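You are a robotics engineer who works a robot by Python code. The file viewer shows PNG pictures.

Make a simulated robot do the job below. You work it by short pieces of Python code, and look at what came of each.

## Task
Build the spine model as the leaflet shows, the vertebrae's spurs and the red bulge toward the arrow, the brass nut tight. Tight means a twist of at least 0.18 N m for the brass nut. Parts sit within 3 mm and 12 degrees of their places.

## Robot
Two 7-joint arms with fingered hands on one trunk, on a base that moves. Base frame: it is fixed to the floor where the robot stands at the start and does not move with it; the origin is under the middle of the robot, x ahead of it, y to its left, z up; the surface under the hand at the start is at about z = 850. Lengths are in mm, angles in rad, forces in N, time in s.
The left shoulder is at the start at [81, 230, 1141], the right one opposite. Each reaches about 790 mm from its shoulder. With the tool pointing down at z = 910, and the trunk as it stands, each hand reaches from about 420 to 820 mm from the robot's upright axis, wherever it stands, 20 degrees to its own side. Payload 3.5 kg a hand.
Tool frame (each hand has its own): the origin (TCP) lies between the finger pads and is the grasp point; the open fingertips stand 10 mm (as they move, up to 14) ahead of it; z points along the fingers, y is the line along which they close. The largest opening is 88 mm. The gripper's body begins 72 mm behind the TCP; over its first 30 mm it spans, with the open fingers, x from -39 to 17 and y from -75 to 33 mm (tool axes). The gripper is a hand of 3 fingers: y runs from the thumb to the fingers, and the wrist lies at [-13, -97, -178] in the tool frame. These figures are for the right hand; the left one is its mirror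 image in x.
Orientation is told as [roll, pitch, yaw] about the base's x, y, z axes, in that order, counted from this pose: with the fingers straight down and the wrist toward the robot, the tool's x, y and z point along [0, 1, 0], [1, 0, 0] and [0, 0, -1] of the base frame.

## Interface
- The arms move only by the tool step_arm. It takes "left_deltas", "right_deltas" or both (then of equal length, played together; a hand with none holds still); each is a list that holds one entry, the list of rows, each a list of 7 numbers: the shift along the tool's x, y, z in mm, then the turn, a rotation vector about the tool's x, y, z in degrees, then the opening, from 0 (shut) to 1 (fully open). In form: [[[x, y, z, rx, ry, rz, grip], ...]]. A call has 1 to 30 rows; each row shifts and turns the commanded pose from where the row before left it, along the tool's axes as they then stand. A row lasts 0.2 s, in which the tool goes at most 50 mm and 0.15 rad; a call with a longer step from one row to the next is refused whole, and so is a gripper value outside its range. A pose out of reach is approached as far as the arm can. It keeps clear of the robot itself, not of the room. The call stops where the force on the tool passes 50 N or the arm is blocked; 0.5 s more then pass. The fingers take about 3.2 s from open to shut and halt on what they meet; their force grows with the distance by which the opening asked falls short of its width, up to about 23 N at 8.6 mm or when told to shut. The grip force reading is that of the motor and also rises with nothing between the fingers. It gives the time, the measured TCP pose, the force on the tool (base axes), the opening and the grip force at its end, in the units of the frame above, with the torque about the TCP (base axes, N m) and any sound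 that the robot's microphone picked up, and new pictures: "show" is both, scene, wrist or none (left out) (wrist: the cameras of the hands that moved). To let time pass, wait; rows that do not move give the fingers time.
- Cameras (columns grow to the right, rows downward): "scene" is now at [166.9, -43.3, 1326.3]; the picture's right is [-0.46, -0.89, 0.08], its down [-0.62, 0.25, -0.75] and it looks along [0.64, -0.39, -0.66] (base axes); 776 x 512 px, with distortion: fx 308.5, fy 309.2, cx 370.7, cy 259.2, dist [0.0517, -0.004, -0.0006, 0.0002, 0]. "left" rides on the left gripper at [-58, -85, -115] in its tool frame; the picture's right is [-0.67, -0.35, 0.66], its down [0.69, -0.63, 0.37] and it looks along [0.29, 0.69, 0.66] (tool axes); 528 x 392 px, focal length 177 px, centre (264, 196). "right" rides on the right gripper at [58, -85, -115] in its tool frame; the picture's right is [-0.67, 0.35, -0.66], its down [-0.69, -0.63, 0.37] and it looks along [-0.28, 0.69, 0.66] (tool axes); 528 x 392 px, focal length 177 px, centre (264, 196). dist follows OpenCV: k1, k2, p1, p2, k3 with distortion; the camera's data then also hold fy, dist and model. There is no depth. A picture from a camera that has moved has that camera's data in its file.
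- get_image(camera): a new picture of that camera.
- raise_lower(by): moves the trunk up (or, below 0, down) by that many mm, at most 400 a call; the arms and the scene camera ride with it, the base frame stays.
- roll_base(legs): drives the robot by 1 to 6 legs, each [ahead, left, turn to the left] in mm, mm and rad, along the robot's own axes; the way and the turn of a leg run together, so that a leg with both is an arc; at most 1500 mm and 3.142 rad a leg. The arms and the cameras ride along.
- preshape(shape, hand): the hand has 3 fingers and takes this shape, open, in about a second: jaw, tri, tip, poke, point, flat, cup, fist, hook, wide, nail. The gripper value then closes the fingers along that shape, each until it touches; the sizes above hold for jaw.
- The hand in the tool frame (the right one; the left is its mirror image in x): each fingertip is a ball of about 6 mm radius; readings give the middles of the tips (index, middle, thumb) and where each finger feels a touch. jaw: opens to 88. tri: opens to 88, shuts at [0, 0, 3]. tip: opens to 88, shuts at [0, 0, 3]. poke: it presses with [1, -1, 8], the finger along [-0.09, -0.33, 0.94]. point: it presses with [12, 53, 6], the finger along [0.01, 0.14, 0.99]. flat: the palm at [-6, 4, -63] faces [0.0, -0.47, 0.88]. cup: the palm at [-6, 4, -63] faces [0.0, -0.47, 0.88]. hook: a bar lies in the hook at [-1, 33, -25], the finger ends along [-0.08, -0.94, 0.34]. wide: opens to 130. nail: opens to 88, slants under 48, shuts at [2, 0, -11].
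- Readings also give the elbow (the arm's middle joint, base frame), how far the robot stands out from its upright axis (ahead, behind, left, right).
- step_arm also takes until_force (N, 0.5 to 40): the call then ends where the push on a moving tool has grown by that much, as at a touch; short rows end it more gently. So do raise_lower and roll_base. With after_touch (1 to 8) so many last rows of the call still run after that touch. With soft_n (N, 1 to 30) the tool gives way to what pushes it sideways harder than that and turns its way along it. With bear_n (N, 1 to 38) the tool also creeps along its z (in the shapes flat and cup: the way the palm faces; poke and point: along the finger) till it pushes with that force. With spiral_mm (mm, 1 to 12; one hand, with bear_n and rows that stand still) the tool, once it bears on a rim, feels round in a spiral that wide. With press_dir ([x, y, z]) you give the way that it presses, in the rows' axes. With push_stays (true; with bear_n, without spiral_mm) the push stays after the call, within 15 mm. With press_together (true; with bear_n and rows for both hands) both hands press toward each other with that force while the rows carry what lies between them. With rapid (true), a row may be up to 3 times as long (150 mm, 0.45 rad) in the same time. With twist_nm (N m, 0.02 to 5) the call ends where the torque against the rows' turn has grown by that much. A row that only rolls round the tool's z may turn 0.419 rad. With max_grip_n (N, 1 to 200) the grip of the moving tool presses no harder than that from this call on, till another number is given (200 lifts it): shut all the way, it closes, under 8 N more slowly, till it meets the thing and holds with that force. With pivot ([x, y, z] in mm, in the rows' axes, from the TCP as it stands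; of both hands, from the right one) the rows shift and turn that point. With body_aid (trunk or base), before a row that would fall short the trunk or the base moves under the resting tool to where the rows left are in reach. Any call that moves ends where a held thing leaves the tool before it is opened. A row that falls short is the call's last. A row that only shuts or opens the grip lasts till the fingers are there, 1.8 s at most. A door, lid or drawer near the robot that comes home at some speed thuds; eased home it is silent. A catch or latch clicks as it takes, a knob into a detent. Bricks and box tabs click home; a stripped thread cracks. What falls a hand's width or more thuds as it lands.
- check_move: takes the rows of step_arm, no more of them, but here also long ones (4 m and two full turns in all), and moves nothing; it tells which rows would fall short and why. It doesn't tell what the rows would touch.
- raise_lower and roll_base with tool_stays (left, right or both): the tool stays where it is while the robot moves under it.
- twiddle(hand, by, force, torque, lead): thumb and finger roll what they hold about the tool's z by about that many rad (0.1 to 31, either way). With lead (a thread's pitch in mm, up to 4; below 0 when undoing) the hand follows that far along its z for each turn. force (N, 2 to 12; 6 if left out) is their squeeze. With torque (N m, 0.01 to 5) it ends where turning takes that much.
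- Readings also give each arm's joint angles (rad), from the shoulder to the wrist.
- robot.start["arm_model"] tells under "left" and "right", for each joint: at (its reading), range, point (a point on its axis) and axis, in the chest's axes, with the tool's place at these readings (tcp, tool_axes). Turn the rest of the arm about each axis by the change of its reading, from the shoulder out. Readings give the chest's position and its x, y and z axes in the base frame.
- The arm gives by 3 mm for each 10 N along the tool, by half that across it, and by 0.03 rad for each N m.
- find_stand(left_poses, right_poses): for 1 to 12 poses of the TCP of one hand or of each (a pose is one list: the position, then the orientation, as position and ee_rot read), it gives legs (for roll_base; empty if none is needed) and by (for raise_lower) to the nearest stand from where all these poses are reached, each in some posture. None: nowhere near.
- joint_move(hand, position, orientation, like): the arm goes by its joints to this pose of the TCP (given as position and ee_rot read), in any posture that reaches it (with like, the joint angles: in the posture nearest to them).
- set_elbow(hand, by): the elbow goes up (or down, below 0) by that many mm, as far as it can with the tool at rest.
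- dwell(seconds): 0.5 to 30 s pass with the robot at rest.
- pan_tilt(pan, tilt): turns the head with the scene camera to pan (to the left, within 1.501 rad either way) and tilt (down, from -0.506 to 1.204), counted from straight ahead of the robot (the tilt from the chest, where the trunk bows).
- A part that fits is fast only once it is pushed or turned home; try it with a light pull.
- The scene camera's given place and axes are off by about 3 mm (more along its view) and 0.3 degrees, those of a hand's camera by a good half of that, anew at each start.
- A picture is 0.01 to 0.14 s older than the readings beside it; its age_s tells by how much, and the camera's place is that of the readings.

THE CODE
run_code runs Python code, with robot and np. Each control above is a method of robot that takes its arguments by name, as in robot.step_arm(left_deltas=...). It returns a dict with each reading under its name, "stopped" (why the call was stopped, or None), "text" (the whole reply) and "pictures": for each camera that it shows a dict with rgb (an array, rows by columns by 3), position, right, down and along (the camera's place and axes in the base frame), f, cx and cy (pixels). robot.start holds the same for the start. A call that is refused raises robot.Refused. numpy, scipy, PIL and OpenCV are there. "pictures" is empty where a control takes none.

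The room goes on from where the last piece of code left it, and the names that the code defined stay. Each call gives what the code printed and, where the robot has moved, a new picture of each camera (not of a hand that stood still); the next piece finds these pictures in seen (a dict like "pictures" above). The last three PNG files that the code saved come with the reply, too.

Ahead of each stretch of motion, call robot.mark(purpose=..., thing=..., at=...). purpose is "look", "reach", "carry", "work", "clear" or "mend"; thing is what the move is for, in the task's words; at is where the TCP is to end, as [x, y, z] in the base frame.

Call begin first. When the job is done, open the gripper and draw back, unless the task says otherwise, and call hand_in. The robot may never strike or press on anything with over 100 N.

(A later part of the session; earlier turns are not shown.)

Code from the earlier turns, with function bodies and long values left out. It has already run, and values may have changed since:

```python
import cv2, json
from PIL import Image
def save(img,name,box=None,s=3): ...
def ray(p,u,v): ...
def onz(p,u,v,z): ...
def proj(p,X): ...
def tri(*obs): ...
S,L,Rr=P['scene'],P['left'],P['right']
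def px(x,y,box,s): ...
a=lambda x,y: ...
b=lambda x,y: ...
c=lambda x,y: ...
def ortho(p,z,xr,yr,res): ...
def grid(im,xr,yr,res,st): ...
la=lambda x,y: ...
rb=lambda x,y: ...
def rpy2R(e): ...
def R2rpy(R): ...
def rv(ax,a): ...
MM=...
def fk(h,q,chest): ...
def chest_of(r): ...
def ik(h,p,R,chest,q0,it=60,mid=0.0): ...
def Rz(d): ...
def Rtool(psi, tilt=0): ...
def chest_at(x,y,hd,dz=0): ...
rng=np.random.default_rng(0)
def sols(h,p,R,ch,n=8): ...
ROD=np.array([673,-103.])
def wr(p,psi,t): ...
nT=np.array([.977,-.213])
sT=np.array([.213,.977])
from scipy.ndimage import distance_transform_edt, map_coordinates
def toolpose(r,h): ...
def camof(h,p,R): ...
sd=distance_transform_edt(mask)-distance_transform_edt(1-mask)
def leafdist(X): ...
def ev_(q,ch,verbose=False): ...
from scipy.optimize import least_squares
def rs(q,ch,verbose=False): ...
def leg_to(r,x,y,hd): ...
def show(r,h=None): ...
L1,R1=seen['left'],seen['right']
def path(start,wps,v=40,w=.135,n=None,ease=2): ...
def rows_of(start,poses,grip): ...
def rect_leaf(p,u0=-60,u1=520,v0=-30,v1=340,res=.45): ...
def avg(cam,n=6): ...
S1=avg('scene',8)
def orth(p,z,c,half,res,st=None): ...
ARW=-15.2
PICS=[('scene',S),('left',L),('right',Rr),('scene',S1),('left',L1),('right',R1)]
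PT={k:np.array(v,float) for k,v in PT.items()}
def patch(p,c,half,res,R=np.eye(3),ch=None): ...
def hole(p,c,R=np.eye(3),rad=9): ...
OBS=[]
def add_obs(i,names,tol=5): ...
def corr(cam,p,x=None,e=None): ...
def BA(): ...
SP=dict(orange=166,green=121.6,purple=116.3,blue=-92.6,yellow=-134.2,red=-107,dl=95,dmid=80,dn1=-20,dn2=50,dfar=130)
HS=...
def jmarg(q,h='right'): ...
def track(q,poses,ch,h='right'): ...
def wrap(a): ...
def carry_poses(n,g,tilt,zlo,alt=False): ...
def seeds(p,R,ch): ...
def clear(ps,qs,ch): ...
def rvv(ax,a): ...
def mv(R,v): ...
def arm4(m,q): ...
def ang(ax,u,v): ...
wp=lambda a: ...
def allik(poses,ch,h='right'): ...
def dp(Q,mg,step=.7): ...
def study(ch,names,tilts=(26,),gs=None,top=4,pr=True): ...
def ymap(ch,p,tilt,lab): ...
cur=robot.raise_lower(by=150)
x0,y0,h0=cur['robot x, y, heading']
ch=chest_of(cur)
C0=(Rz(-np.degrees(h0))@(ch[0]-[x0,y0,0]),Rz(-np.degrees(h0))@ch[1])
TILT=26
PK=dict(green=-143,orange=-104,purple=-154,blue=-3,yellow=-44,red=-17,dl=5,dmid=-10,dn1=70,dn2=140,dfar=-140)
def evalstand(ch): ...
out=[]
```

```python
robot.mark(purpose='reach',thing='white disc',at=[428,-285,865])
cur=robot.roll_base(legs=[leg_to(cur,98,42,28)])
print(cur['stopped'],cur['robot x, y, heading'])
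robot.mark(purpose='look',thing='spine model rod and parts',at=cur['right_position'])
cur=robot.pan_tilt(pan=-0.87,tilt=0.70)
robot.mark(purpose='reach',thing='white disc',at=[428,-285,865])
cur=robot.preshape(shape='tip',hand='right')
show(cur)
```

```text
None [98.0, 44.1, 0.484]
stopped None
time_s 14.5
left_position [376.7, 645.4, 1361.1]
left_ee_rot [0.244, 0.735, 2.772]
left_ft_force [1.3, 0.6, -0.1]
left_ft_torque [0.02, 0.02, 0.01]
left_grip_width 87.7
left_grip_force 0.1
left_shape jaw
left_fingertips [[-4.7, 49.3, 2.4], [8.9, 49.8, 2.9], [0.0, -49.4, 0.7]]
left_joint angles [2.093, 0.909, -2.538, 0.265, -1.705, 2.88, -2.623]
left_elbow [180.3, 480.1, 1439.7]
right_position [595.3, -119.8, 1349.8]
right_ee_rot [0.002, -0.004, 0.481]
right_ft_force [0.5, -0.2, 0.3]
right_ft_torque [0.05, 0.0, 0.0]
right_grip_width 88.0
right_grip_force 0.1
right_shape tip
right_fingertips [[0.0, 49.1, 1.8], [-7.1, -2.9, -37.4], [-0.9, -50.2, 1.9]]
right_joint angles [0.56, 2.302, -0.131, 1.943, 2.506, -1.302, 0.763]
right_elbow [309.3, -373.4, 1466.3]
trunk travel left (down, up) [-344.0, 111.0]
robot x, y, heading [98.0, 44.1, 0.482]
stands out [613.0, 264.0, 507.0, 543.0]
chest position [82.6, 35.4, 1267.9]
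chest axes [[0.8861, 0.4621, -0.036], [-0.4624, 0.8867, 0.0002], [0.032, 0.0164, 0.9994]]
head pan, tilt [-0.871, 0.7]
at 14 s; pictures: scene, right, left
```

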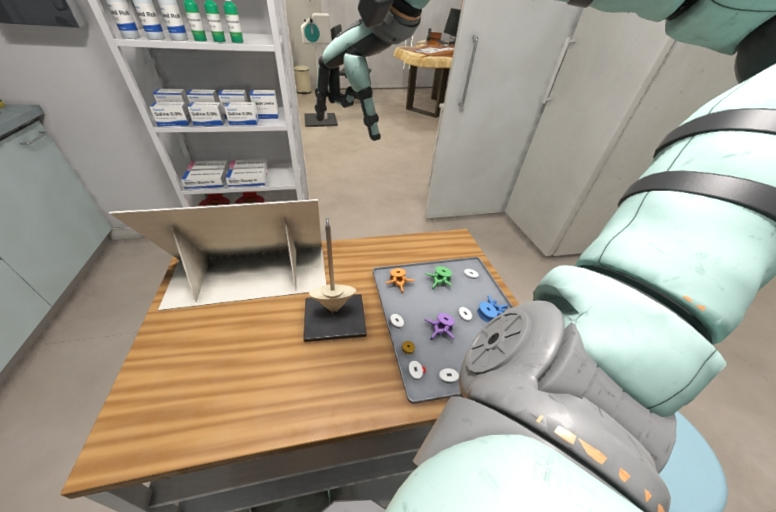

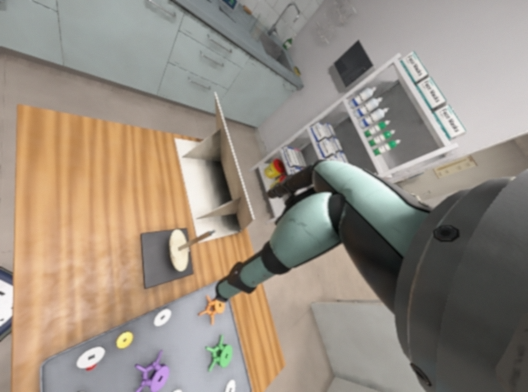

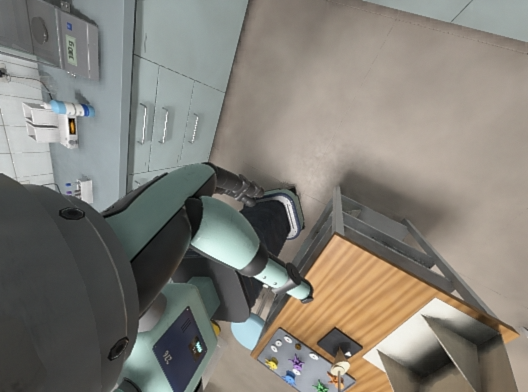

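```python
TILT=28; PSR=ARW+90
ch=chest_of(cur)
S3=avg('scene',8); R3=avg('right',8)
PICS.append(('scene',S3)); add_obs(len(PICS)-1,['orange','green','purple','dfar','dmid','dl','nut','red','dn1'])
PICS.append(('right',R3)); add_obs(len(PICS)-1,['orange','green','purple','dl','nut','red'])
def bestq(p,R,ch,sg):
    Q,mg,el=allik([(np.array(p,float),R)],ch); mg[Q[...,5]*sg<0]=-1; j=mg[0].argmax(); return round(float(mg[0,j]),2),Q[0,j].round(2),el[0,j].round()
for n,p,a_ in [('hi',(*ROD,1180),75),('lo',(*ROD,962),75)]+[(n,PT[n],a_) for n,a_ in PK.items()]:
    print(n,a_,*bestq(p,Rtool(a_,TILT),ch,1),'|',*bestq(p,Rtool(a_,TILT),ch,-1))
GR=np.array([[*ROD,z] for z in (1190,1150,1050,950)])
def rs2(q,verbose=False):
    p,R,pts,_=fk('left',q,ch); cm=camof('left',p,R)
    D=GR-cm['position']; zz=np.maximum(D@cm['along'],25); uv=np.stack([264+177*D@cm['right']/zz,196+177*D@cm['down']/zz],-1)
    vis=map_coordinates(sd,[uv[:,1]+400,uv[:,0]+400],order=1,mode='nearest')
    hp=np.array([p+R@np.array(x) for x in [(0,55,8),(0,-55,8),(0,40,-70),(-58,-85,-115)]])
    cl=np.r_[[leafdist(x)-90 for x in hp],(hp[:,:2]-ROD)@sT-170,hp[:,2]-960]
    ca=D@cm['along']/np.linalg.norm(D,axis=1)
    r=np.r_[(cm['position']-[680,110,1135])*[.004,.004,.01],np.maximum(0,30-vis)*.03,np.maximum(0,-cl)*.05,np.maximum(0,.5-jmarg(q,'left'))*8,.08*(q-cur['left_joint angles']),np.maximum(0,.6-ca)*10]
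    if verbose: print('cost',round(r@r,2),'vis',vis.round(),'uv',uv[1].round(),'cl',round(cl.min()),'cam',cm['position'].round(),'tcp',p.round(),R2rpy(R).round(2),'q',q.round(2))
    return r
out=[]
for i in range(30):
    q0=np.r_[rng.normal([1.3,.3,-1.2,.7],.3),rng.uniform(-2.4,1),rng.uniform(.3,2.4),rng.uniform(-2.6,1)]
    o=least_squares(rs2,q0,max_nfev=60,diff_step=1e-3); out.append((o.cost,o.x))
out.sort(key=lambda t:t[0]); LP=out
for f_,q in out[:6]: rs2(q,True)
```

```text
skip 10 right orange
hi 75 1.05 [ 1.05  1.5  -0.9   1.27 -1.28  1.78  1.95] [ 477. -335. 1306.] | 0.14 [ 0.74  1.1   0.    1.25  2.72 -2.38  0.49] [ 494. -296. 1203.]
lo 75 1.07 [ 0.97  1.3  -1.4   1.1  -0.87  1.34  1.65] [ 497. -305. 1243.] | 0.66 [ 0.49  0.78  0.1   1.08  2.2  -2.14 -0.07] [ 456. -265. 1097.]
green -143 0.77 [ 0.46  0.6   0.6   0.87  1.87  2.1  -1.44] [ 436. -243. 1063.] | 0.36 [ 0.59  1.2  -1.    0.88  1.59 -1.88 -2.64] [ 466. -325. 1176.]
orange -104 0.81 [ 0.3   0.42  0.4   1.33  2.05  1.87 -1.71] [ 383. -219. 1015.] | 0.57 [ 0.37  0.28  0.6   1.33 -0.13 -1.75  2.44] [ 384. -179. 1008.]
purple -154 0.67 [ 1.03  1.45 -1.9   1.68 -2.17  1.67  0.18] [ 476. -338. 1271.] | 0.83 [ 0.52  1.45 -1.2   1.68  1.96 -2.01 -1.83] [ 440. -372. 1227.]
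blue -3 0.87 [-0.26  1.7  -1.2   1.27  0.81  0.97  1.08] [ 352. -434. 1281.] | 0.87 [-0.26  1.7  -1.2   1.27 -1.82 -0.97 -1.54] [ 352. -434. 1281.]
yellow -44 0.55 [-0.59  1.81 -1.1   1.97  1.9   1.15  0.37] [ 344. -433. 1319.] | 0.55 [-0.59  1.81 -1.1   1.97 -0.61 -1.15 -2.15] [ 344. -433. 1319.]
red -17 0.29 [-0.82  1.32 -0.3   2.22  2.41  0.75 -0.79] [ 250. -461. 1227.] | 0.29 [-0.82  0.34  0.3   2.22  0.79 -0.79  0.89] [  67. -337. 1073.]
dl 5 0.79 [-0.34  1.5  -0.5   1.73  1.25  0.06  0.78] [ 343. -436. 1234.] | 0.79 [-0.34  0.53  0.5   1.73  1.46 -1.16  0.3 ] [ 223. -343. 1027.]
dmid -10 0.86 [-0.26  1.71 -1.1   1.48  1.15  0.72  0.93] [ 356. -432. 1284.] | 0.86 [-0.26  1.71 -1.1   1.48 -1.62 -0.72 -1.84] [ 356. -432. 1284.]
dn1 70 0.86 [-0.29  1.66 -0.8   1.65 -0.44  0.94  1.11] [ 356. -432. 1274.] | 0.59 [-0.5   0.67  0.5   1.64  2.27 -2.02 -0.4 ] [ 202. -386. 1067.]
dn2 140 0.89 [-0.19  1.42 -0.5   1.62 -1.9   1.85  0.67] [ 356. -425. 1206.] | 0.47 [-0.3   1.23 -0.2   1.61  2.39 -2.15 -1.1 ] [ 323. -426. 1164.]
dfar -140 0.7 [ 0.71  1.27 -1.6   0.74 -2.14  1.39 -0.59] [ 469. -330. 1196.] | 0.07 [ 0.36  0.74  0.6   0.72  0.15 -1.8   2.93] [ 425. -289. 1077.]
cost 0.22 vis [36. 75. 46. 42.] uv [402. 317.] cl 0 cam [ 662.  212. 1141.] tcp [ 636.   86. 1056.] [-1.99  1.48 -0.22] q [ 1.52  0.1  -1.65  0.68 -0.61  1.02 -1.88]
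cost 0.22 vis [30. 71. 46. 44.] uv [399. 321.] cl 0 cam [ 663.  212. 1142.] tcp [ 634.   87. 1058.] [-2.07  1.53 -0.29] q [ 1.45  0.1  -1.42  0.69 -0.95  1.09 -1.72]
cost 0.22 vis [49. 85. 53. 42.] uv [410. 307.] cl 0 cam [ 659.  212. 1141.] tcp [ 633.   87. 1055.] [-1.94  1.42 -0.21] q [ 1.53  0.1  -1.7   0.68 -0.5   1.01 -2.  ]
cost 0.23 vis [30. 69. 39. 38.] uv [397. 323.] cl -1 cam [ 657.  212. 1139.] tcp [ 638.   86. 1054.] [-1.99  1.46 -0.17] q [ 1.39  0.12 -1.34  0.76 -1.03  0.99 -1.68]
cost 0.23 vis [ 63. 102.  65.  44.] uv [423. 290.] cl 0 cam [ 653.  212. 1142.] tcp [ 625.   89. 1055.] [-1.88  1.35 -0.22] q [ 1.36  0.1  -1.27  0.69 -1.09  1.13 -1.96]
cost 0.23 vis [30. 69. 40. 39.] uv [397. 323.] cl 0 cam [ 656.  212. 1139.] tcp [ 637.   86. 1054.] [-2.01  1.47 -0.19] q [ 1.32  0.1  -1.16  0.76 -1.3   1.07 -1.63]
at 14 s; pictures: none, as the robot has not moved
```

```python
pLp,RLp,_,_=fk('left',LP[2][1],ch)
s0=toolpose(cur,'left'); psl=path(s0,[(pLp,RLp)],v=46); rwl=rows_of(s0,psl,1.)
print(len(rwl),robot.check_move(left_deltas=[rwl])['text'])
print(min(leafdist(p+R@np.array(x)) for p,R in psl for x in [(0,55,8),(0,-55,8),(0,40,-70),(-58,-85,-115)]))
Rg=Rtool(5,TILT); pg=PT['dl']+[0,0,130]
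Q,mg,el=allik([(pg,Rg)],ch)
for j in range(64):
    if Q[0,j,5]>0 and mg[0,j]>.3 and j%2==0: print(j,mg[0,j].round(2),Q[0,j].round(2),el[0,j].round())
j=[j for j in range(64) if Q[0,j,5]>0 and abs(Q[0,j,2]+1.1)<.01][0]; q1=Q[0,j]; q0=np.array(cur['right_joint angles'])
for t in np.linspace(0,1,11):
    p,R,pts,_=fk('right',q0+(q1-q0)*t,ch); C=p+np.vstack([HS[:,:3],[[0,50,2],[0,-50,2]]])@R.T
    print(p.round(),R[:,2].round(2),round(min(np.linalg.norm(c_-[*ROD,min(c_[2],1155)]) for c_ in C)))
```

```text
17 every row is in reach
left fingertips at the last pose, as now bent (base frame): [[645.0, 84.0, 1006.0], [632.0, 81.0, 1003.0], [626.0, 87.0, 1103.0]]
221.08787807644313
36 0.47 [ 1.24  2.08 -2.1   2.03  1.01  0.14  1.19] [ 340. -418. 1369.]
38 0.48 [ 1.02  2.07 -1.9   2.03  1.16  0.17  1.06] [ 346. -414. 1375.]
40 0.48 [ 0.8   2.06 -1.7   2.04  1.24  0.21  0.98] [ 351. -410. 1379.]
42 0.48 [ 0.59  2.06 -1.5   2.04  1.3   0.24  0.94] [ 356. -406. 1384.]
44 0.48 [ 0.37  2.06 -1.3   2.03  1.34  0.27  0.91] [ 361. -402. 1388.]
46 0.49 [ 0.15  2.07 -1.1   2.03  1.38  0.31  0.88] [ 366. -397. 1392.]
48 0.47 [-0.08  2.1  -0.9   2.02  1.42  0.36  0.86] [ 373. -389. 1397.]
50 0.43 [-0.33  2.14 -0.7   2.01  1.45  0.44  0.83] [ 384. -377. 1405.]
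52 0.31 [-0.64  2.26 -0.5   1.99  1.49  0.62  0.8 ] [ 407. -347. 1417.]
[ 592. -119. 1351.] [ 0.    0.01 -1.  ] 197
[ 621. -127. 1317.] [-0.01  0.07 -1.  ] 161
[ 645. -138. 1280.] [-0.    0.12 -0.99] 128
[ 663. -151. 1242.] [ 0.    0.16 -0.99] 102
[ 675. -165. 1203.] [ 0.01  0.2  -0.98] 88
[ 680. -180. 1164.] [ 0.02  0.24 -0.97] 89
[ 678. -195. 1126.] [ 0.02  0.28 -0.96] 100
[ 668. -209. 1089.] [ 0.02  0.32 -0.95] 109
[ 651. -222. 1055.] [ 0.01  0.36 -0.93] 117
[ 628. -234. 1024.] [-0.01  0.41 -0.91] 126
[ 598. -244.  997.] [-0.04  0.47 -0.88] 138
at 14 s; pictures: scene
```

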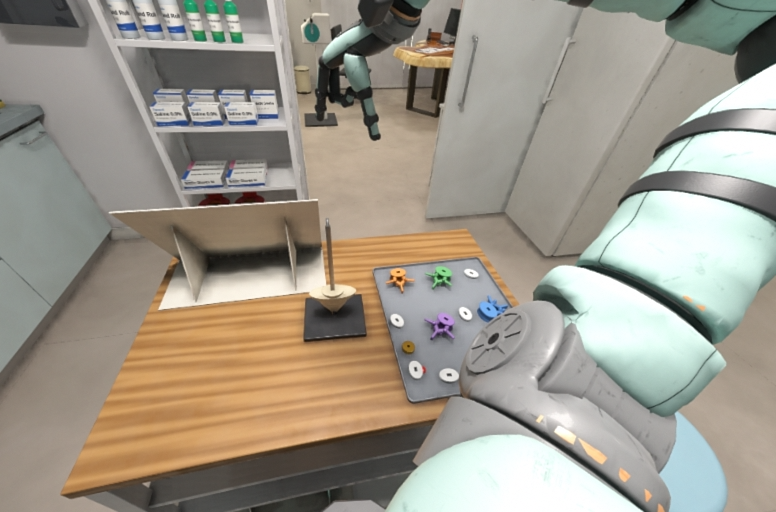

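```python
s0=toolpose(cur,'right'); RR_=Rtool(PSR,TILT)
for n,a_ in (('dl',5),('dn1',70),('dn2',140)):
    Rg=Rtool(a_,TILT); ps=[(PT[n]+[0,0,130],Rg),(PT[n],Rg),(PT[n]+[0,0,100],Rg),(np.array([*ROD,1185]),RR_),(np.array([*ROD,960]),RR_)]
    print(n,robot.check_move(right_deltas=[rows_of(s0,ps,.5)])['text'])
for n,a_ in (('dn1',70),('dn2',140),('dn2',110)):
    Rg=Rtool(a_,TILT); pg=PT[n]+[0,0,130]; m_,q1,e_=bestq(pg,Rg,ch,1); print(n,m_,q1,e_)
    for t in np.linspace(0,1,9):
        p,R,pts,_=fk('right',q0+(q1-q0)*t,ch); C=p+np.vstack([HS[:,:3],[[0,50,2],[0,-50,2]]])@R.T
        print('  ',p.round(),R[:,2].round(2),round(min(np.linalg.norm(c_-[*ROD,min(c_[2],1155)]) for c_ in C)))
```

```text
dl every row is in reach
right fingertips at the last pose, as now bent (base frame): [[683.0, -56.0, 959.0], [693.0, -113.0, 991.0], [657.0, -151.0, 960.0]]
dn1 every row is in reach
right fingertips at the last pose, as now bent (base frame): [[683.0, -56.0, 959.0], [694.0, -113.0, 991.0], [658.0, -151.0, 960.0]]
dn2 right hand would fall short: row 4, 5 (row 4: joint 3, 5 at its end (1 is at the shoulder); short by 334.0 mm and 0.925 rad; another posture of the arm reaches the last pose; with body_aid the robot looks for a place from which the rows are in reach)
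right fingertips at the last pose, as now bent (base frame): [[683.0, -56.0, 959.0], [694.0, -113.0, 991.0], [658.0, -152.0, 960.0]]
dn1 0.44 [ 0.5   2.12 -1.6   1.95 -0.32  1.06  1.04] [ 343. -405. 1398.]
   [ 592. -119. 1351.] [ 0.    0.01 -1.  ] 197
   [ 660. -153. 1321.] [ 0.16  0.03 -0.99] 178
   [ 708. -186. 1289.] [ 0.31  0.02 -0.95] 153
   [ 733. -211. 1250.] [ 0.41  0.02 -0.91] 147
   [ 731. -225. 1201.] [ 0.44  0.05 -0.9 ] 148
   [ 700. -232. 1141.] [ 0.37  0.12 -0.92] 116
   [ 636. -240. 1077.] [ 0.19  0.18 -0.97] 99
   [ 541. -256. 1023.] [-0.09  0.2  -0.98] 154
   [ 427. -285.  995.] [-0.44  0.16 -0.88] 260
dn2 0.6 [ 0.2   1.97 -1.    1.92 -1.38  1.64  0.65] [ 377. -403. 1365.]
   [ 592. -119. 1351.] [ 0.    0.01 -1.  ] 197
   [ 676. -141. 1341.] [ 0.29 -0.   -0.96] 184
   [ 730. -151. 1332.] [ 0.54 -0.01 -0.84] 170
   [ 749. -142. 1306.] [ 0.68  0.05 -0.73] 154
   [ 731. -127. 1250.] [ 0.69  0.17 -0.7 ] 110
   [ 677. -128. 1167.] [ 0.56  0.26 -0.79] 33
   [ 594. -165. 1079.] [ 0.3   0.21 -0.93] 98
   [ 500. -242. 1016.] [-0.02 -0.01 -1.  ] 209
   [ 417. -341.  997.] [-0.3  -0.36 -0.89] 258
dn2 0.54 [ 0.66  2.02 -1.6   1.8  -1.    1.5   0.77] [ 361. -408. 1374.]
   [ 592. -119. 1351.] [ 0.    0.01 -1.  ] 197
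   [ 675. -154. 1338.] [ 0.26  0.02 -0.97] 187
   [ 732. -185. 1325.] [ 0.48  0.01 -0.88] 179
   [ 759. -199. 1299.] [ 0.62  0.02 -0.79] 176
   [ 754. -199. 1248.] [ 0.65  0.09 -0.76] 158
   [ 712. -199. 1172.] [ 0.55  0.17 -0.82] 82
   [ 634. -219. 1087.] [ 0.3   0.19 -0.94] 76
   [ 528. -268. 1021.] [-0.06  0.08 -1.  ] 191
   [ 417. -341.  996.] [-0.44 -0.16 -0.88] 303
at 14 s; pictures: scene
```

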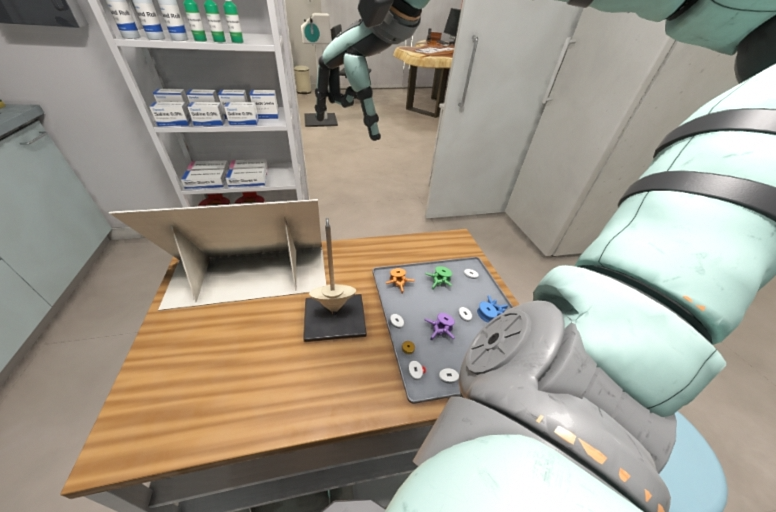

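```python
def fl(x): return [float(v) for v in np.round(x,4)]
def brief(r,h='right'):
    p,R=toolpose(r,h); up=R.T@[0,0,1]
    print('t',r['time_s'],'stop',r['stopped'],'p',p,'psi %.1f tilt %.1f side %.1f'%(np.degrees(np.arctan2(R[1,1],R[0,1])),np.degrees(np.arctan2(up[0],-up[2])),np.degrees(np.arcsin(up[1]))),'F',r[h+'_ft_force'],'T',r[h+'_ft_torque'],'w',r[h+'_grip_width'],'gf',r[h+'_grip_force'],'\n  tips',r[h+'_fingertips'],'q',r[h+'_joint angles'])
    known={'stopped','text','time_s','pictures','trunk travel left (down, up)','robot x, y, heading','stands out','chest position','chest axes','head pan, tilt'}|{a+'_'+b for a in('left','right') for b in('position','ee_rot','ft_force','ft_torque','grip_width','grip_force','shape','fingertips','joint angles','elbow')}
    for k in r:
        if k not in known and 'joints allow' not in k: print('  ',k,r[k])
Rg=Rtool(70,TILT); pg=PT['dn1']+[0,0,120]; m_,q1,e_=bestq(pg,Rg,ch,1)
robot.mark(purpose='reach',thing='white disc',at=fl(PT['dn1']))
cur=robot.joint_move(hand='right',position=fl(pg),orientation=fl(R2rpy(Rg)),like=fl(q1))
brief(cur); print(cur['chest position'],cur['right_elbow'])
```

```text
t 17.6 stop None p [ 428.9 -287.4  984.4] psi 70.2 tilt 28.1 side -0.0 F [0.0, -0.1, 0.3] T [0.02, -0.01, 0.01] w 88.0 gf 0.0 
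  tips [[0.0, 49.1, 1.8], [-8.2, -2.9, -39.1], [-0.9, -50.2, 1.9]] q [0.45, 2.096, -1.571, 1.944, -0.291, 1.033, 1.018]
[81.4, 32.9, 1269.4] [349.1, -407.5, 1395.0]
at 18 s; pictures: scene, right
```

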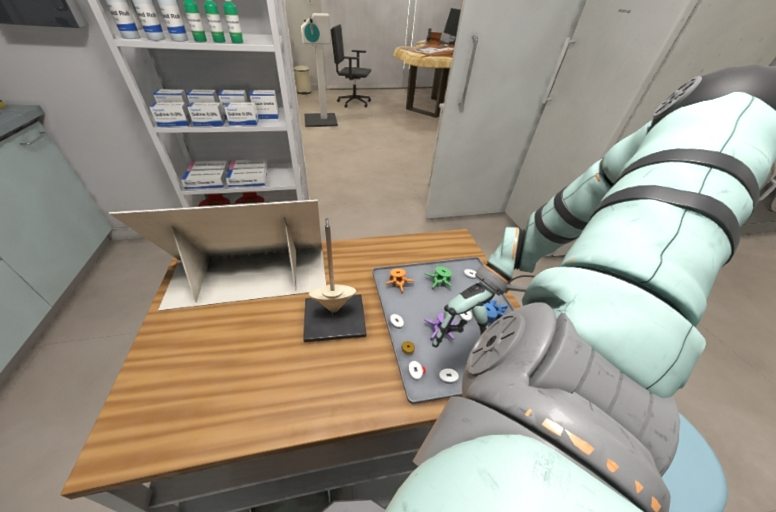

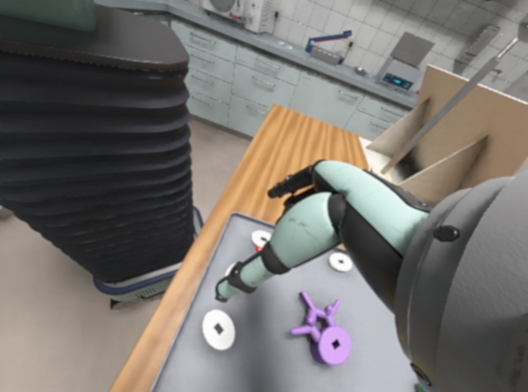

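```python
R4=avg('right',6); PICS.append(('right',R4)); add_obs(len(PICS)-1,['purple','dl','dn2'])
s0=toolpose(cur,'left'); psl=path(s0,[(pLp,RLp)],v=46); rwl=rows_of(s0,psl,1.)
s1=toolpose(cur,'right'); psr=path(s1,[(PT['dn1']+[0,0,24],Rg)],n=len(rwl)); rwr=rows_of(s1,psr,.56)
cur=robot.step_arm(left_deltas=[rwl],right_deltas=[rwr])
brief(cur); brief(cur,'left')
R5=avg('right',6); L5=avg('left',8)
save(R5['rgb'],'a.png',(170,160,370,340),6); save(L5['rgb'],'b.png',(300,180,528,392),5)
```

```text
t 22.2 stop None p [ 428.2 -282.6  892.9] psi 69.6 tilt 28.2 side -0.2 F [-0.3, -0.1, -0.6] T [0.0, -0.01, -0.01] w 49.7 gf 0.0 
  tips [[0.6, 31.2, 3.9], [-8.2, -2.9, -39.1], [-0.2, -31.6, 2.6]] q [0.389, 1.824, -1.611, 1.777, -0.169, 0.908, 0.915]
t 22.2 stop None p [ 633.5   84.9 1052.6] psi -11.6 tilt -110.7 side -81.5 F [0.2, -0.3, -0.4] T [0.01, 0.01, 0.01] w 87.6 gf 0.1 
  tips [[-4.7, 49.3, 2.4], [8.9, 49.8, 2.9], [0.0, -49.4, 0.7]] q [1.405, 0.11, -1.374, 0.709, -0.963, 1.065, -1.862]
at 22 s; pictures: scene, right, left, a.png, b.png
```

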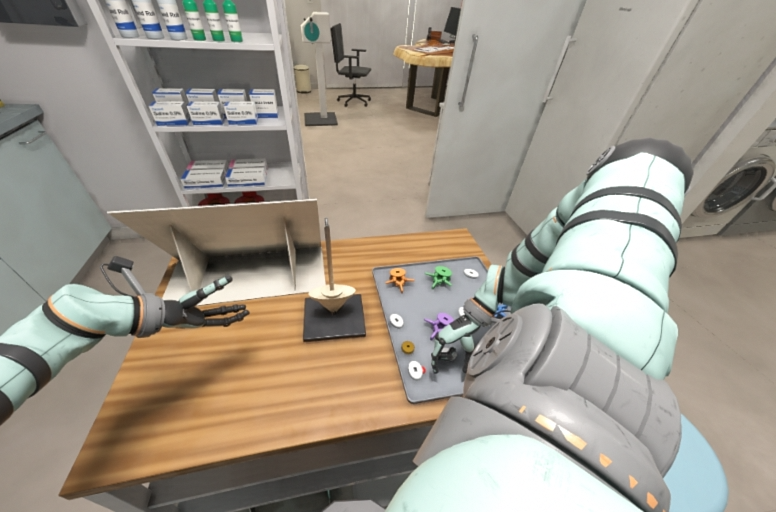

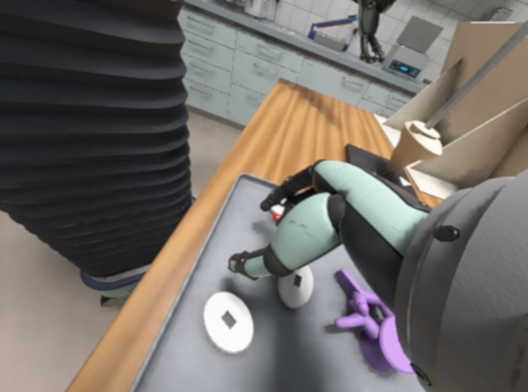

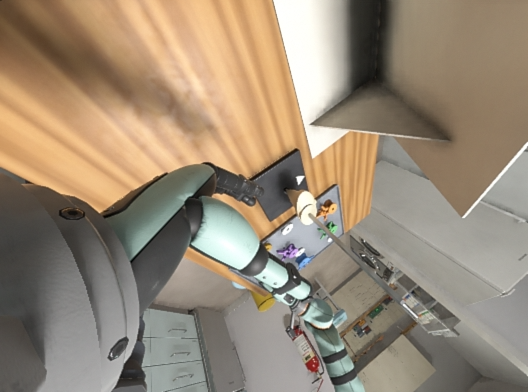

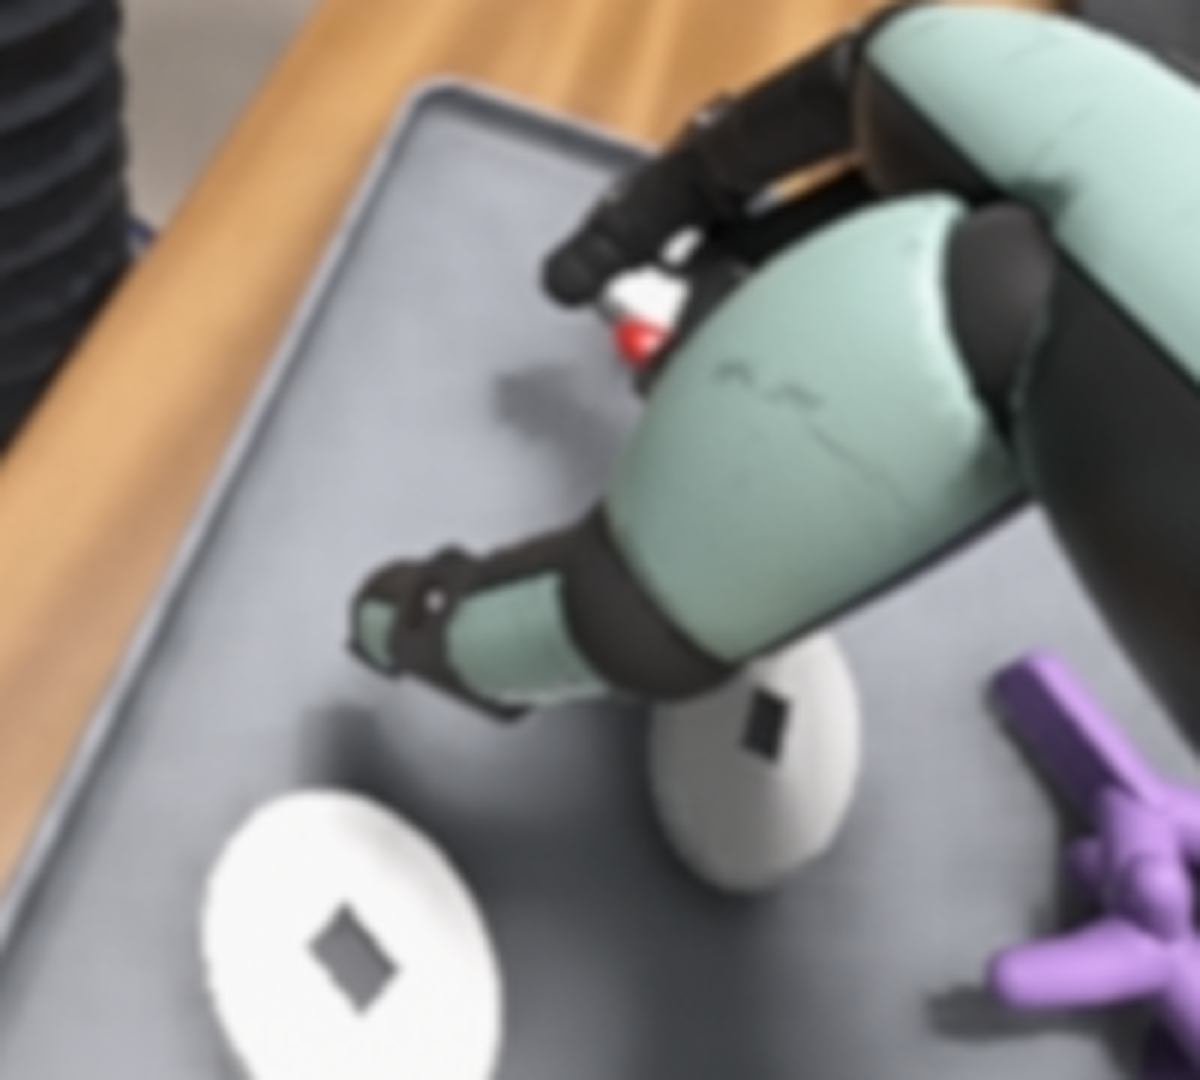

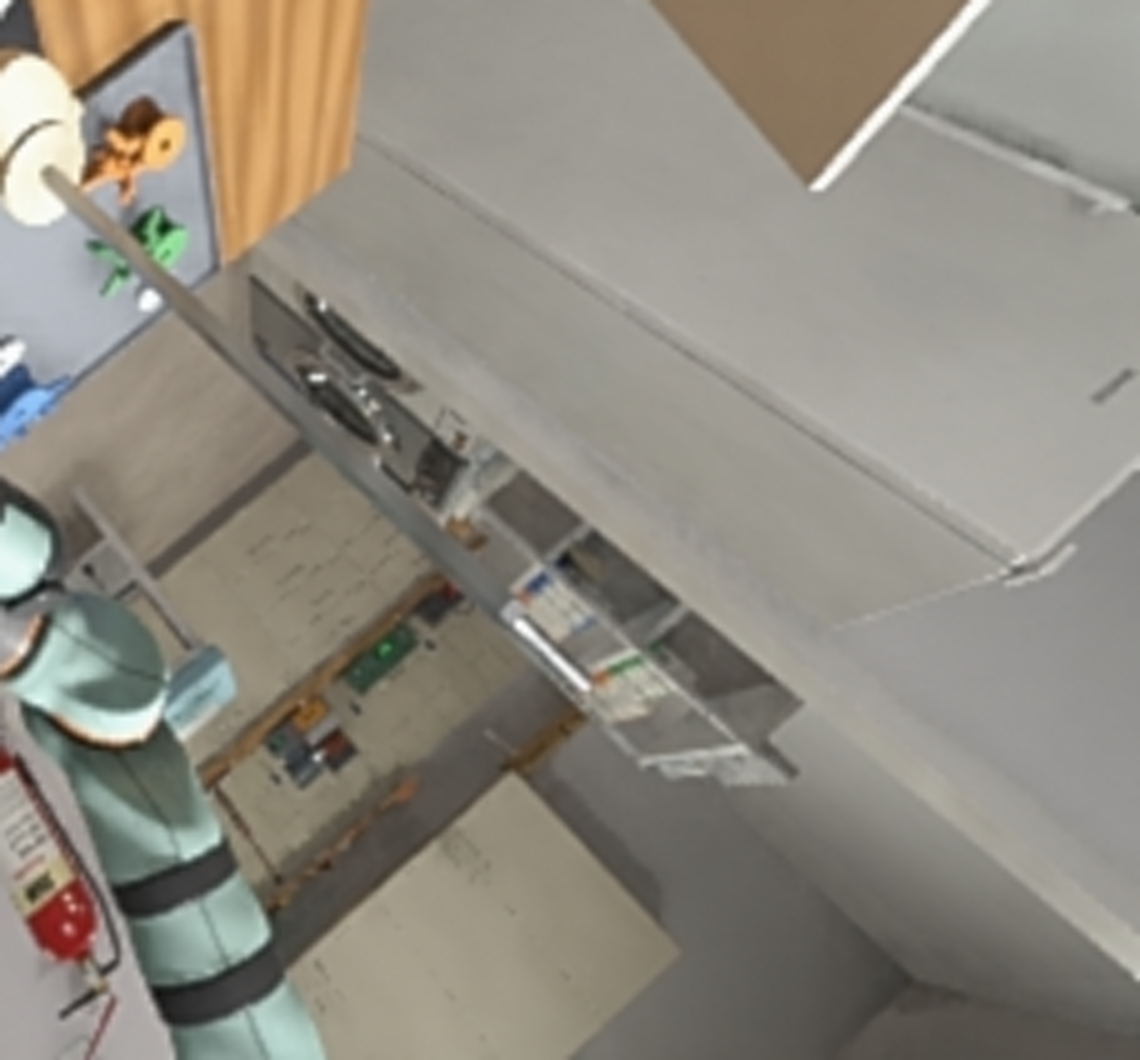

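```python
CMD=(PT['dn1']+[0,0,24]+(pg-s1[0]),Rg@s1[1].T@Rg); print(CMD[0])
PICS.append(('right',R5)); add_obs(len(PICS)-1,['dn1','dn2'])
print(BA()[-4:].round(2))
def u8(x): return np.clip(x,0,255).astype(np.uint8)
def ticks(im,half,res,st=5,col=(255,0,0)):
    im=np.ascontiguousarray(u8(im)); c=half/res
    for k in range(-int(half//st),int(half//st)+1):
        x=int(round(c+k*st/res)); cc=int(round(c)); l=6 if k%2==0 else 3
        cv2.line(im,(x,cc-l),(x,cc+l),col,1); cv2.line(im,(cc-l,x),(cc+l,x),col,1)
    return im
Image.fromarray(np.hstack([ticks(patch(corr('right',R5),PT[n],30,.1,Rz(a_-90))[0],30,.1) for n,a_ in (('dn1',70),('dn2',140))])).save('a.png')
def vert(p,c,half,res):
    d=np.array(c)-p['position']; d[2]=0; d/=np.linalg.norm(d); lf=np.cross([0,0,1],d)
    return ticks(patch(p,c,half,res,np.stack([[0,0,1],lf,d],1))[0],half,res),lf
vs=[('scene',S),('left',L),('right',Rr),('scene',S3),('right',R4),('left',L5),('scene',PICS[6][1]),('left',L1)]
ims=[vert(corr(c_,p),(*ROD,1145),24,.15)[0] for c_,p in vs]
Image.fromarray(np.vstack([np.hstack(ims[:4]),np.hstack(ims[4:])])).save('b.png')
```

```text
[ 427.9403728  -283.51032099  893.19269495]
skip 12 right dn1
scene [ 0.32 -1.68 -0.64  0.03 -0.04 -0.09]
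left [-0.32 -0.19  2.04 -0.04  0.   -0.09]
right [ 0.08 -0.47  1.84 -0.09  0.12  0.07]
blue [ 539.3 -470.4  881.1]
dfar [ 678.3 -524.5  864.4]
dl [ 601.4 -244.5  864. ]
dmid [ 558.7 -419.3  863.9]
dn1 [ 430.5 -286.2  863.6]
dn2 [ 418.3 -342.6  863.7]
green [ 699.3 -439.5  881.4]
nut [ 521.2 -234.5  869.7]
orange [ 742.  -314.7  880.4]
purple [ 550.6 -352.2  880.9]
red [ 467.7 -224.9  863.8]
yellow [ 440.6 -439.3  880.3]
rms 0.07 []
[[-0.05 -0.03 -0.   -0.03  0.03  0.01]
 [ 0.01  0.21 -0.05  0.11 -0.01 -0.01]
 [ 0.21 -0.75  0.01 -0.11 -0.04 -0.05]
 [-0.16  0.9   0.06  0.07  0.02  0.01]]
at 22 s; pictures: a.png, b.png
```

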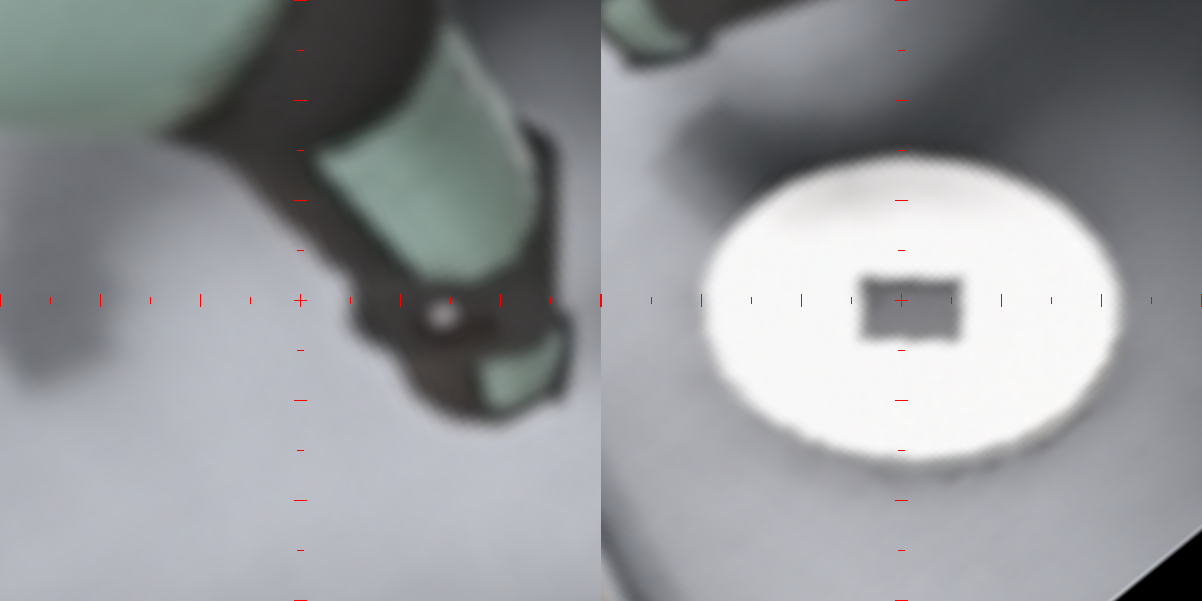

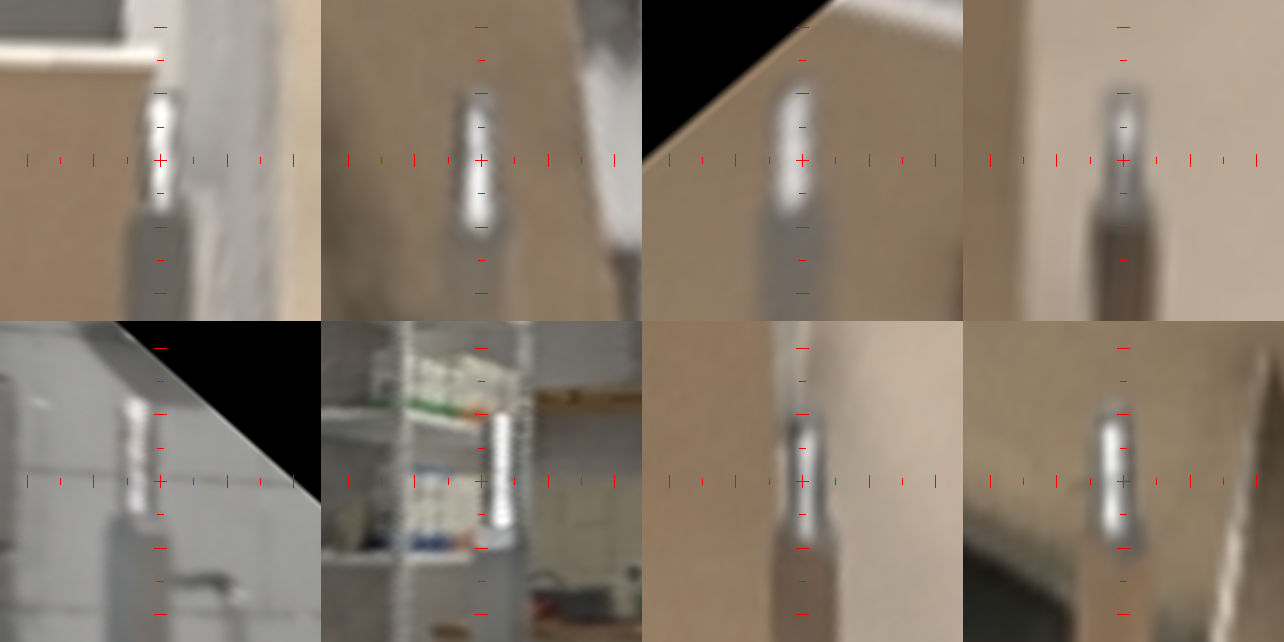

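```python
OBS[:]=[o for o in OBS if not(o[0]>=11)]
add_obs(11,['purple','dl','dn2']); add_obs(12,['dn2','dmid'])
PICS.append(('left',L5)); add_obs(13,['orange'])
PT['stud']=np.array([671,-102.5,1145.])
idx=[0,1,2,9,11,13,6,4]; mids=[(160.5,155),(478-321,163),(795-642,152),(1124-963,157),(137,460-321),(500-321,472-321),(805-642,480-321),(1113-963,473-321)]
for i,(c_,p),(u,v) in zip(idx,vs,mids):
    q=corr(c_,p); _,lf=vert(q,(*ROD,1145),24,.15); X=np.array([*ROD,1145])+lf*(160-u)*.15+np.array([0,0,1])*(160-v)*.15
    OBS.append((i,'stud',proj(q,X)[0]))
_corr=corr
for HP in (0,.5):
    def corr(cam,p,x=None,e=None):
        q=_corr(cam,p,x,e); q['cx']=p['cx']-HP; q['cy']=p['cy']-HP; return q
    print(HP); print(BA()[-5:].round(2))
```

```text
0
scene [ 0.46 -1.51 -0.48  0.   -0.01 -0.04]
left [ 0.02 -0.32  2.62 -0.01  0.06 -0.05]
right [-0.13  0.41  2.13 -0.09  0.14  0.12]
blue [ 539.1 -471.   880.1]
dfar [ 678.1 -525.2  863.5]
dl [ 601.5 -245.   862.9]
dmid [ 558.6 -419.9  863. ]
dn1 [ 430.4 -286.5  862.6]
dn2 [ 418.2 -343.   862.6]
green [ 699.2 -440.1  880.6]
nut [ 521.3 -234.9  868.8]
orange [ 741.9 -315.2  879.6]
purple [ 550.6 -352.8  879.8]
red [ 467.7 -225.3  862.8]
stud [ 670.6 -103.4 1146.5]
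yellow [ 440.4 -439.8  879.2]
rms 0.08 []
[[-0.04 -0.05  0.   -0.02  0.01  0.  ]
 [ 0.03  0.21 -0.04  0.11 -0.02 -0.01]
 [ 0.35 -0.71 -0.1  -0.11 -0.   -0.08]
 [-0.23  0.9   0.05  0.07  0.02  0.01]
 [ 0.03 -0.06  0.05 -0.04 -0.03  0.03]]
0.5
scene [-0.25 -1.74 -0.78  0.07 -0.01 -0.03]
left [-0.65 -0.61  1.56  0.07 -0.01 -0.05]
right [-0.85 -0.19  1.99 -0.06  0.09  0.14]
blue [ 538.6 -471.3  880.1]
dfar [ 677.5 -525.7  863.4]
dl [ 601.  -245.1  863.2]
dmid [ 558.1 -420.2  862.9]
dn1 [ 430.1 -286.5  862.9]
dn2 [ 417.8 -343.   862.9]
green [ 698.8 -440.6  880.4]
nut [ 520.8 -234.9  869.2]
orange [ 741.3 -315.4  879.8]
purple [ 550.1 -352.8  880.1]
red [ 467.3 -225.2  863.3]
stud [ 670.3 -103.3 1146.8]
yellow [ 439.9 -440.   879.3]
rms 0.07 []
[[-0.04 -0.    0.05 -0.02  0.01  0.01]
 [-0.01  0.22 -0.05  0.12  0.   -0.02]
 [ 0.27 -0.85  0.01 -0.09 -0.01 -0.07]
 [-0.14  0.8   0.06  0.07  0.01  0.01]
 [ 0.01 -0.03  0.07 -0.03 -0.02  0.01]]
at 22 s; pictures: none, as the robot has not moved
```

```python
def seenat(p,n,cam='right'):
    q=corr(cam,p); h_=hole(q,PT[n]); return h_-PT[n]
off=np.mean([seenat(R5,n) for n in('dn2','dmid')],0); print([seenat(R5,n).round(2) for n in('dn2','dmid')])
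PP=np.array([.3,0,3.5])
def pinch(r=None):
    p,R=toolpose(r or cur,'right'); return p+R@PP
def tcp(c,R): return np.array(c,float)-R@PP
def go(wps,grip,v=40,w=.135,n=None,ease=2,extra=(),check=False,**kw):
    global cur,CMD
    ps=path(CMD,wps,v=v,w=w,n=n,ease=ease); rw=rows_of(CMD,ps,grip)+[list(e) for e in extra]
    if check: return ps,rw
    for i in range(0,len(rw),30):
        cur=robot.step_arm(right_deltas=[rw[i:i+30]],**kw)
        if cur['stopped']: break
    CMD=ps[-1] if not cur['stopped'] else (toolpose(cur,'right')[0],ps[-1][1])
    brief(cur); return cur
def nudge(c,R=None):
    # commanded pose that brings the measured pinch point to c (and measured attitude to R)
    p,Rm=toolpose(cur,'right'); R=Rm if R is None else R
    return CMD[0]+tcp(c,R)-p, R@Rm.T@CMD[1]
tg=PT['dn1']+off; Rg=Rtool(70,TILT)
go([nudge([tg[0],tg[1],875],Rg),nudge([tg[0],tg[1],864],Rg)],.56,v=12,ease=1)
print(pinch().round(1))
R6=avg('right',4); save(R6['rgb'],'a.png',(170,160,370,340),6)
print([seenat(R6,n).round(2) for n in('dn2',)])
```

```text
Traceback (most recent call last):
  File "code29", line 4, in <module>
    off=np.mean([seenat(R5,n) for n in('dn2','dmid')],0); print([seenat(R5,n).round(2) for n in('dn2','dmid')])
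                 ~~~~~~^^^^^^
  File "code29", line 3, in seenat
    q=corr(cam,p); h_=hole(q,PT[n]); return h_-PT[n]
                                            ~~^~~~~~
TypeError: unsupported operand type(s) for -: 'NoneType' and 'float'
at 22 s; pictures: none, as the robot has not moved
```

```python
from scipy.special import erf
def slot(q,c,R,ret=False,mg=(2.2,2.2)):
    # R columns: short axis, long axis, normal
    c=np.array(c,float)
    for it in range(3):
        im,A,B=patch(q,c,9,.25,R); g=im.max(2); m=(np.abs(A)<3.15+mg[0])&(np.abs(B)<5+mg[1]); a_,b_,gg=A[m],B[m],g[m]
        def f(x):
            ca,sa=np.cos(x[2]),np.sin(x[2]); u=(a_-x[0])*ca+(b_-x[1])*sa; v=-(a_-x[0])*sa+(b_-x[1])*ca
            k=.25*(erf((x[3]-u)/x[5])+erf((x[3]+u)/x[5]))*(erf((x[4]-v)/x[5])+erf((x[4]+v)/x[5]))
            return np.r_[(x[6]+x[8]*a_+x[9]*b_)*(1-k)+(x[7]+x[10]*u+x[11]*v)*k-gg,(x[3]-3.15)*60,(x[4]-5)*60,x[10]*10,x[11]*10]
        o=least_squares(f,[0,0,0,3.15,5,1.,np.percentile(gg,80),gg.min(),0,0,0,0],loss='soft_l1',f_scale=6)
        c=c+R[:,0]*o.x[0]+R[:,1]*o.x[1]
    return c,np.degrees(o.x[2]),(2*o.x[3:5]).round(1),round(float(o.fun.std()),1)
def seenat(p,n,cam='right',pr=True):
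    c_,a_,sz,e=slot(corr(cam,p),PT[n],Rz(SP[n]))
    if pr: print(n,'off',(c_-PT[n]).round(2),'yaw %.1f'%(SP[n]+a_),sz,e)
    return c_-PT[n]
for n in('dn2','dmid'): seenat(R5,n)
for n in('dn2','dl','purple'): seenat(R4,n)
for p_,c_ in ((S1,'scene'),(L1,'left')):
    for n in SP: seenat(p_,n,c_)
```

```text
dn2 off [ 0.15 -1.2   0.  ] yaw 49.0 [ 6.2 10.1] 3.8
dmid off [0. 0. 0.] yaw 80.0 [ 6.3 10. ] 0.0
dn2 off [-0.43  1.4   0.  ] yaw 49.7 [5.9 9.8] 3.7
dl off [-0.99  1.31  0.  ] yaw 97.2 [2.9 8.5] 4.5
purple off [-0.38  1.3   0.  ] yaw 116.0 [5.6 9.3] 7.4
orange off [-0.22  0.34  0.  ] yaw 167.6 [6.2 9.9] 4.5
green off [-0.79 -0.1   0.  ] yaw 117.2 [ 6.9 10.2] 3.7
purple off [-0.26 -0.65  0.  ] yaw 119.5 [6.2 9.4] 5.7
blue off [-0.34 -0.3   0.  ] yaw -93.2 [ 6. 10.] 4.9
yellow off [ 0.04 -0.22  0.  ] yaw -137.1 [ 4.9 10.1] 5.7
red off [-0.92  0.22  0.  ] yaw -105.8 [ 5.8 10.1] 7.7
dl off [-0.62  0.36  0.  ] yaw 97.5 [5.8 9.5] 6.0
dmid off [-0.23  0.03  0.  ] yaw 78.8 [4.8 9.9] 4.3
dn1 off [-0.53  0.26  0.  ] yaw -22.3 [5.5 9.7] 6.6
dn2 off [-0.92  0.6   0.  ] yaw 49.6 [ 5.8 10.1] 6.8
dfar off [-0.39 -0.96  0.  ] yaw 118.5 [7.7 9.8] 4.6
orange off [-0.13  1.24  0.  ] yaw 166.6 [ 6.2 10.2] 3.9
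green off [0.08 1.06 0.  ] yaw 114.5 [ 5.9 10.3] 4.1
purple off [-0.11  0.44  0.  ] yaw 116.6 [5.5 9.7] 5.7
blue off [0.26 0.2  0.  ] yaw -91.2 [5.2 9.7] 4.1
yellow off [-0.17  0.3   0.  ] yaw -134.3 [5.5 9.7] 6.0
red off [-0.24  0.34  0.  ] yaw -106.1 [5.3 9.8] 6.7
dl off [0.18 0.41 0.  ] yaw 96.3 [5.4 9.7] 5.6
dmid off [0.06 0.8  0.  ] yaw 85.5 [5.4 9.2] 7.1
dn1 off [-0.1   0.22  0.  ] yaw -19.4 [6.  9.8] 6.3
dn2 off [-0.27  0.42  0.  ] yaw 51.4 [ 6.  10.1] 8.3
dfar off [0.12 0.24 0.  ] yaw 143.9 [5.7 8.1] 4.3
at 22 s; pictures: none, as the robot has not moved
```

```python
q=corr('right',R5)
print(proj(q,[PT['dn1'],PT['dmid']]).round(), onz(q,297.3,280.5,863).round(1))
print(cur['text'][:600])
S5=avg('scene',4)
xr,yr=(360,640),(-460,-180)
Image.fromarray(np.hstack([grid(ortho(corr(c_,p),863,xr,yr,.6),xr,yr,.6,50) for c_,p in (('right',R4),('right',R5),('scene',S5))])).save('a.png')
```

```text
[[250. 247.]
 [449. 488.]] [ 475.9 -312.7  863. ]
time_s: 22.2
left_position: [633.5, 84.9, 1052.6]
left_ee_rot: [-1.932, 1.422, -0.202]
left_ft_force: [0.2, -0.3, -0.4]
left_ft_torque: [0.01, 0.01, 0.01]
left_grip_width: 87.6
left_grip_force: 0.1
left_shape: jaw
left_fingertips: [[-4.7, 49.3, 2.4], [8.9, 49.8, 2.9], [0.0, -49.4, 0.7]]
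left_joint angles: [1.405, 0.11, -1.374, 0.709, -0.963, 1.065, -1.862]
left_elbow: [309.2, 341.8, 1206.3]
right_position: [428.2, -282.6, 892.9]
right_ee_rot: [0.492, 0.004, 1.215]
right_ft_force: [-0.3, -0.1, -0.6]
right_ft_torque: [0.0, -0.01, -0.01]
right_grip_width: 49.7
right_grip_force: 0.0
right_shape: t
at 22 s; pictures: a.png
```

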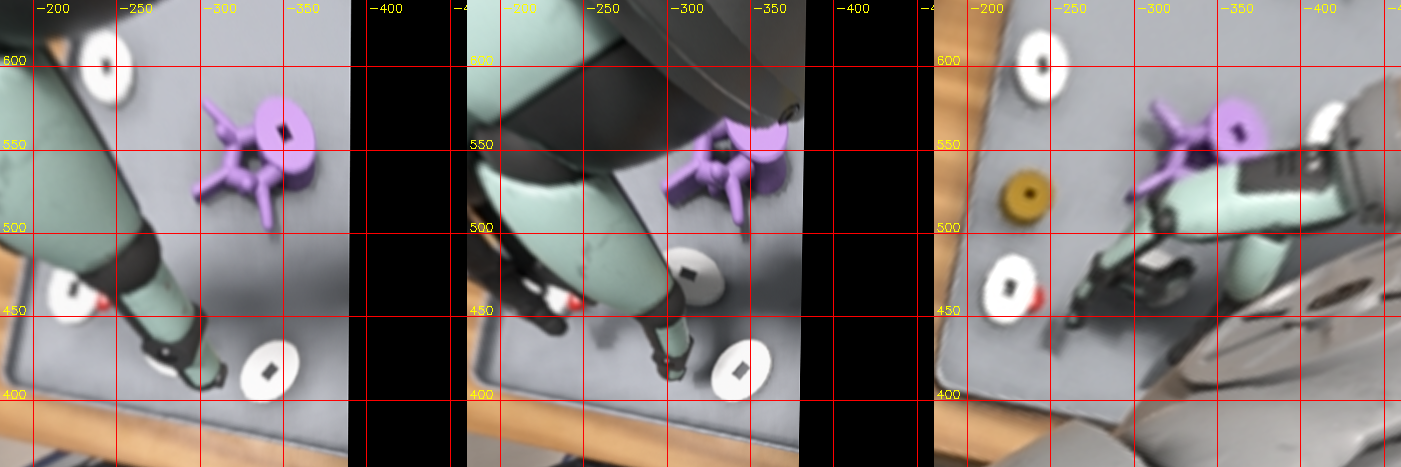

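```python
OBS[:]=[o for o in OBS if not(o[0]==12 and o[1]=='dmid')]
PT['d1']=np.array([475.9,-312.7,862.9]); SP['d1']=-18
c_,a_,sz,e=slot(q,PT['d1'],Rz(SP['d1']),mg=(2,1.3)); print(c_,a_,sz,e)
Image.fromarray(ticks(patch(q,c_,45,.12,Rz(SP['d1']+a_))[0]*1.3,45,.12)).save('a.png')
```

```text
[ 475.51618805 -312.56065235  862.9       ] -2.5769443163721912 [ 6. 10.] 4.9
at 22 s; pictures: a.png
```

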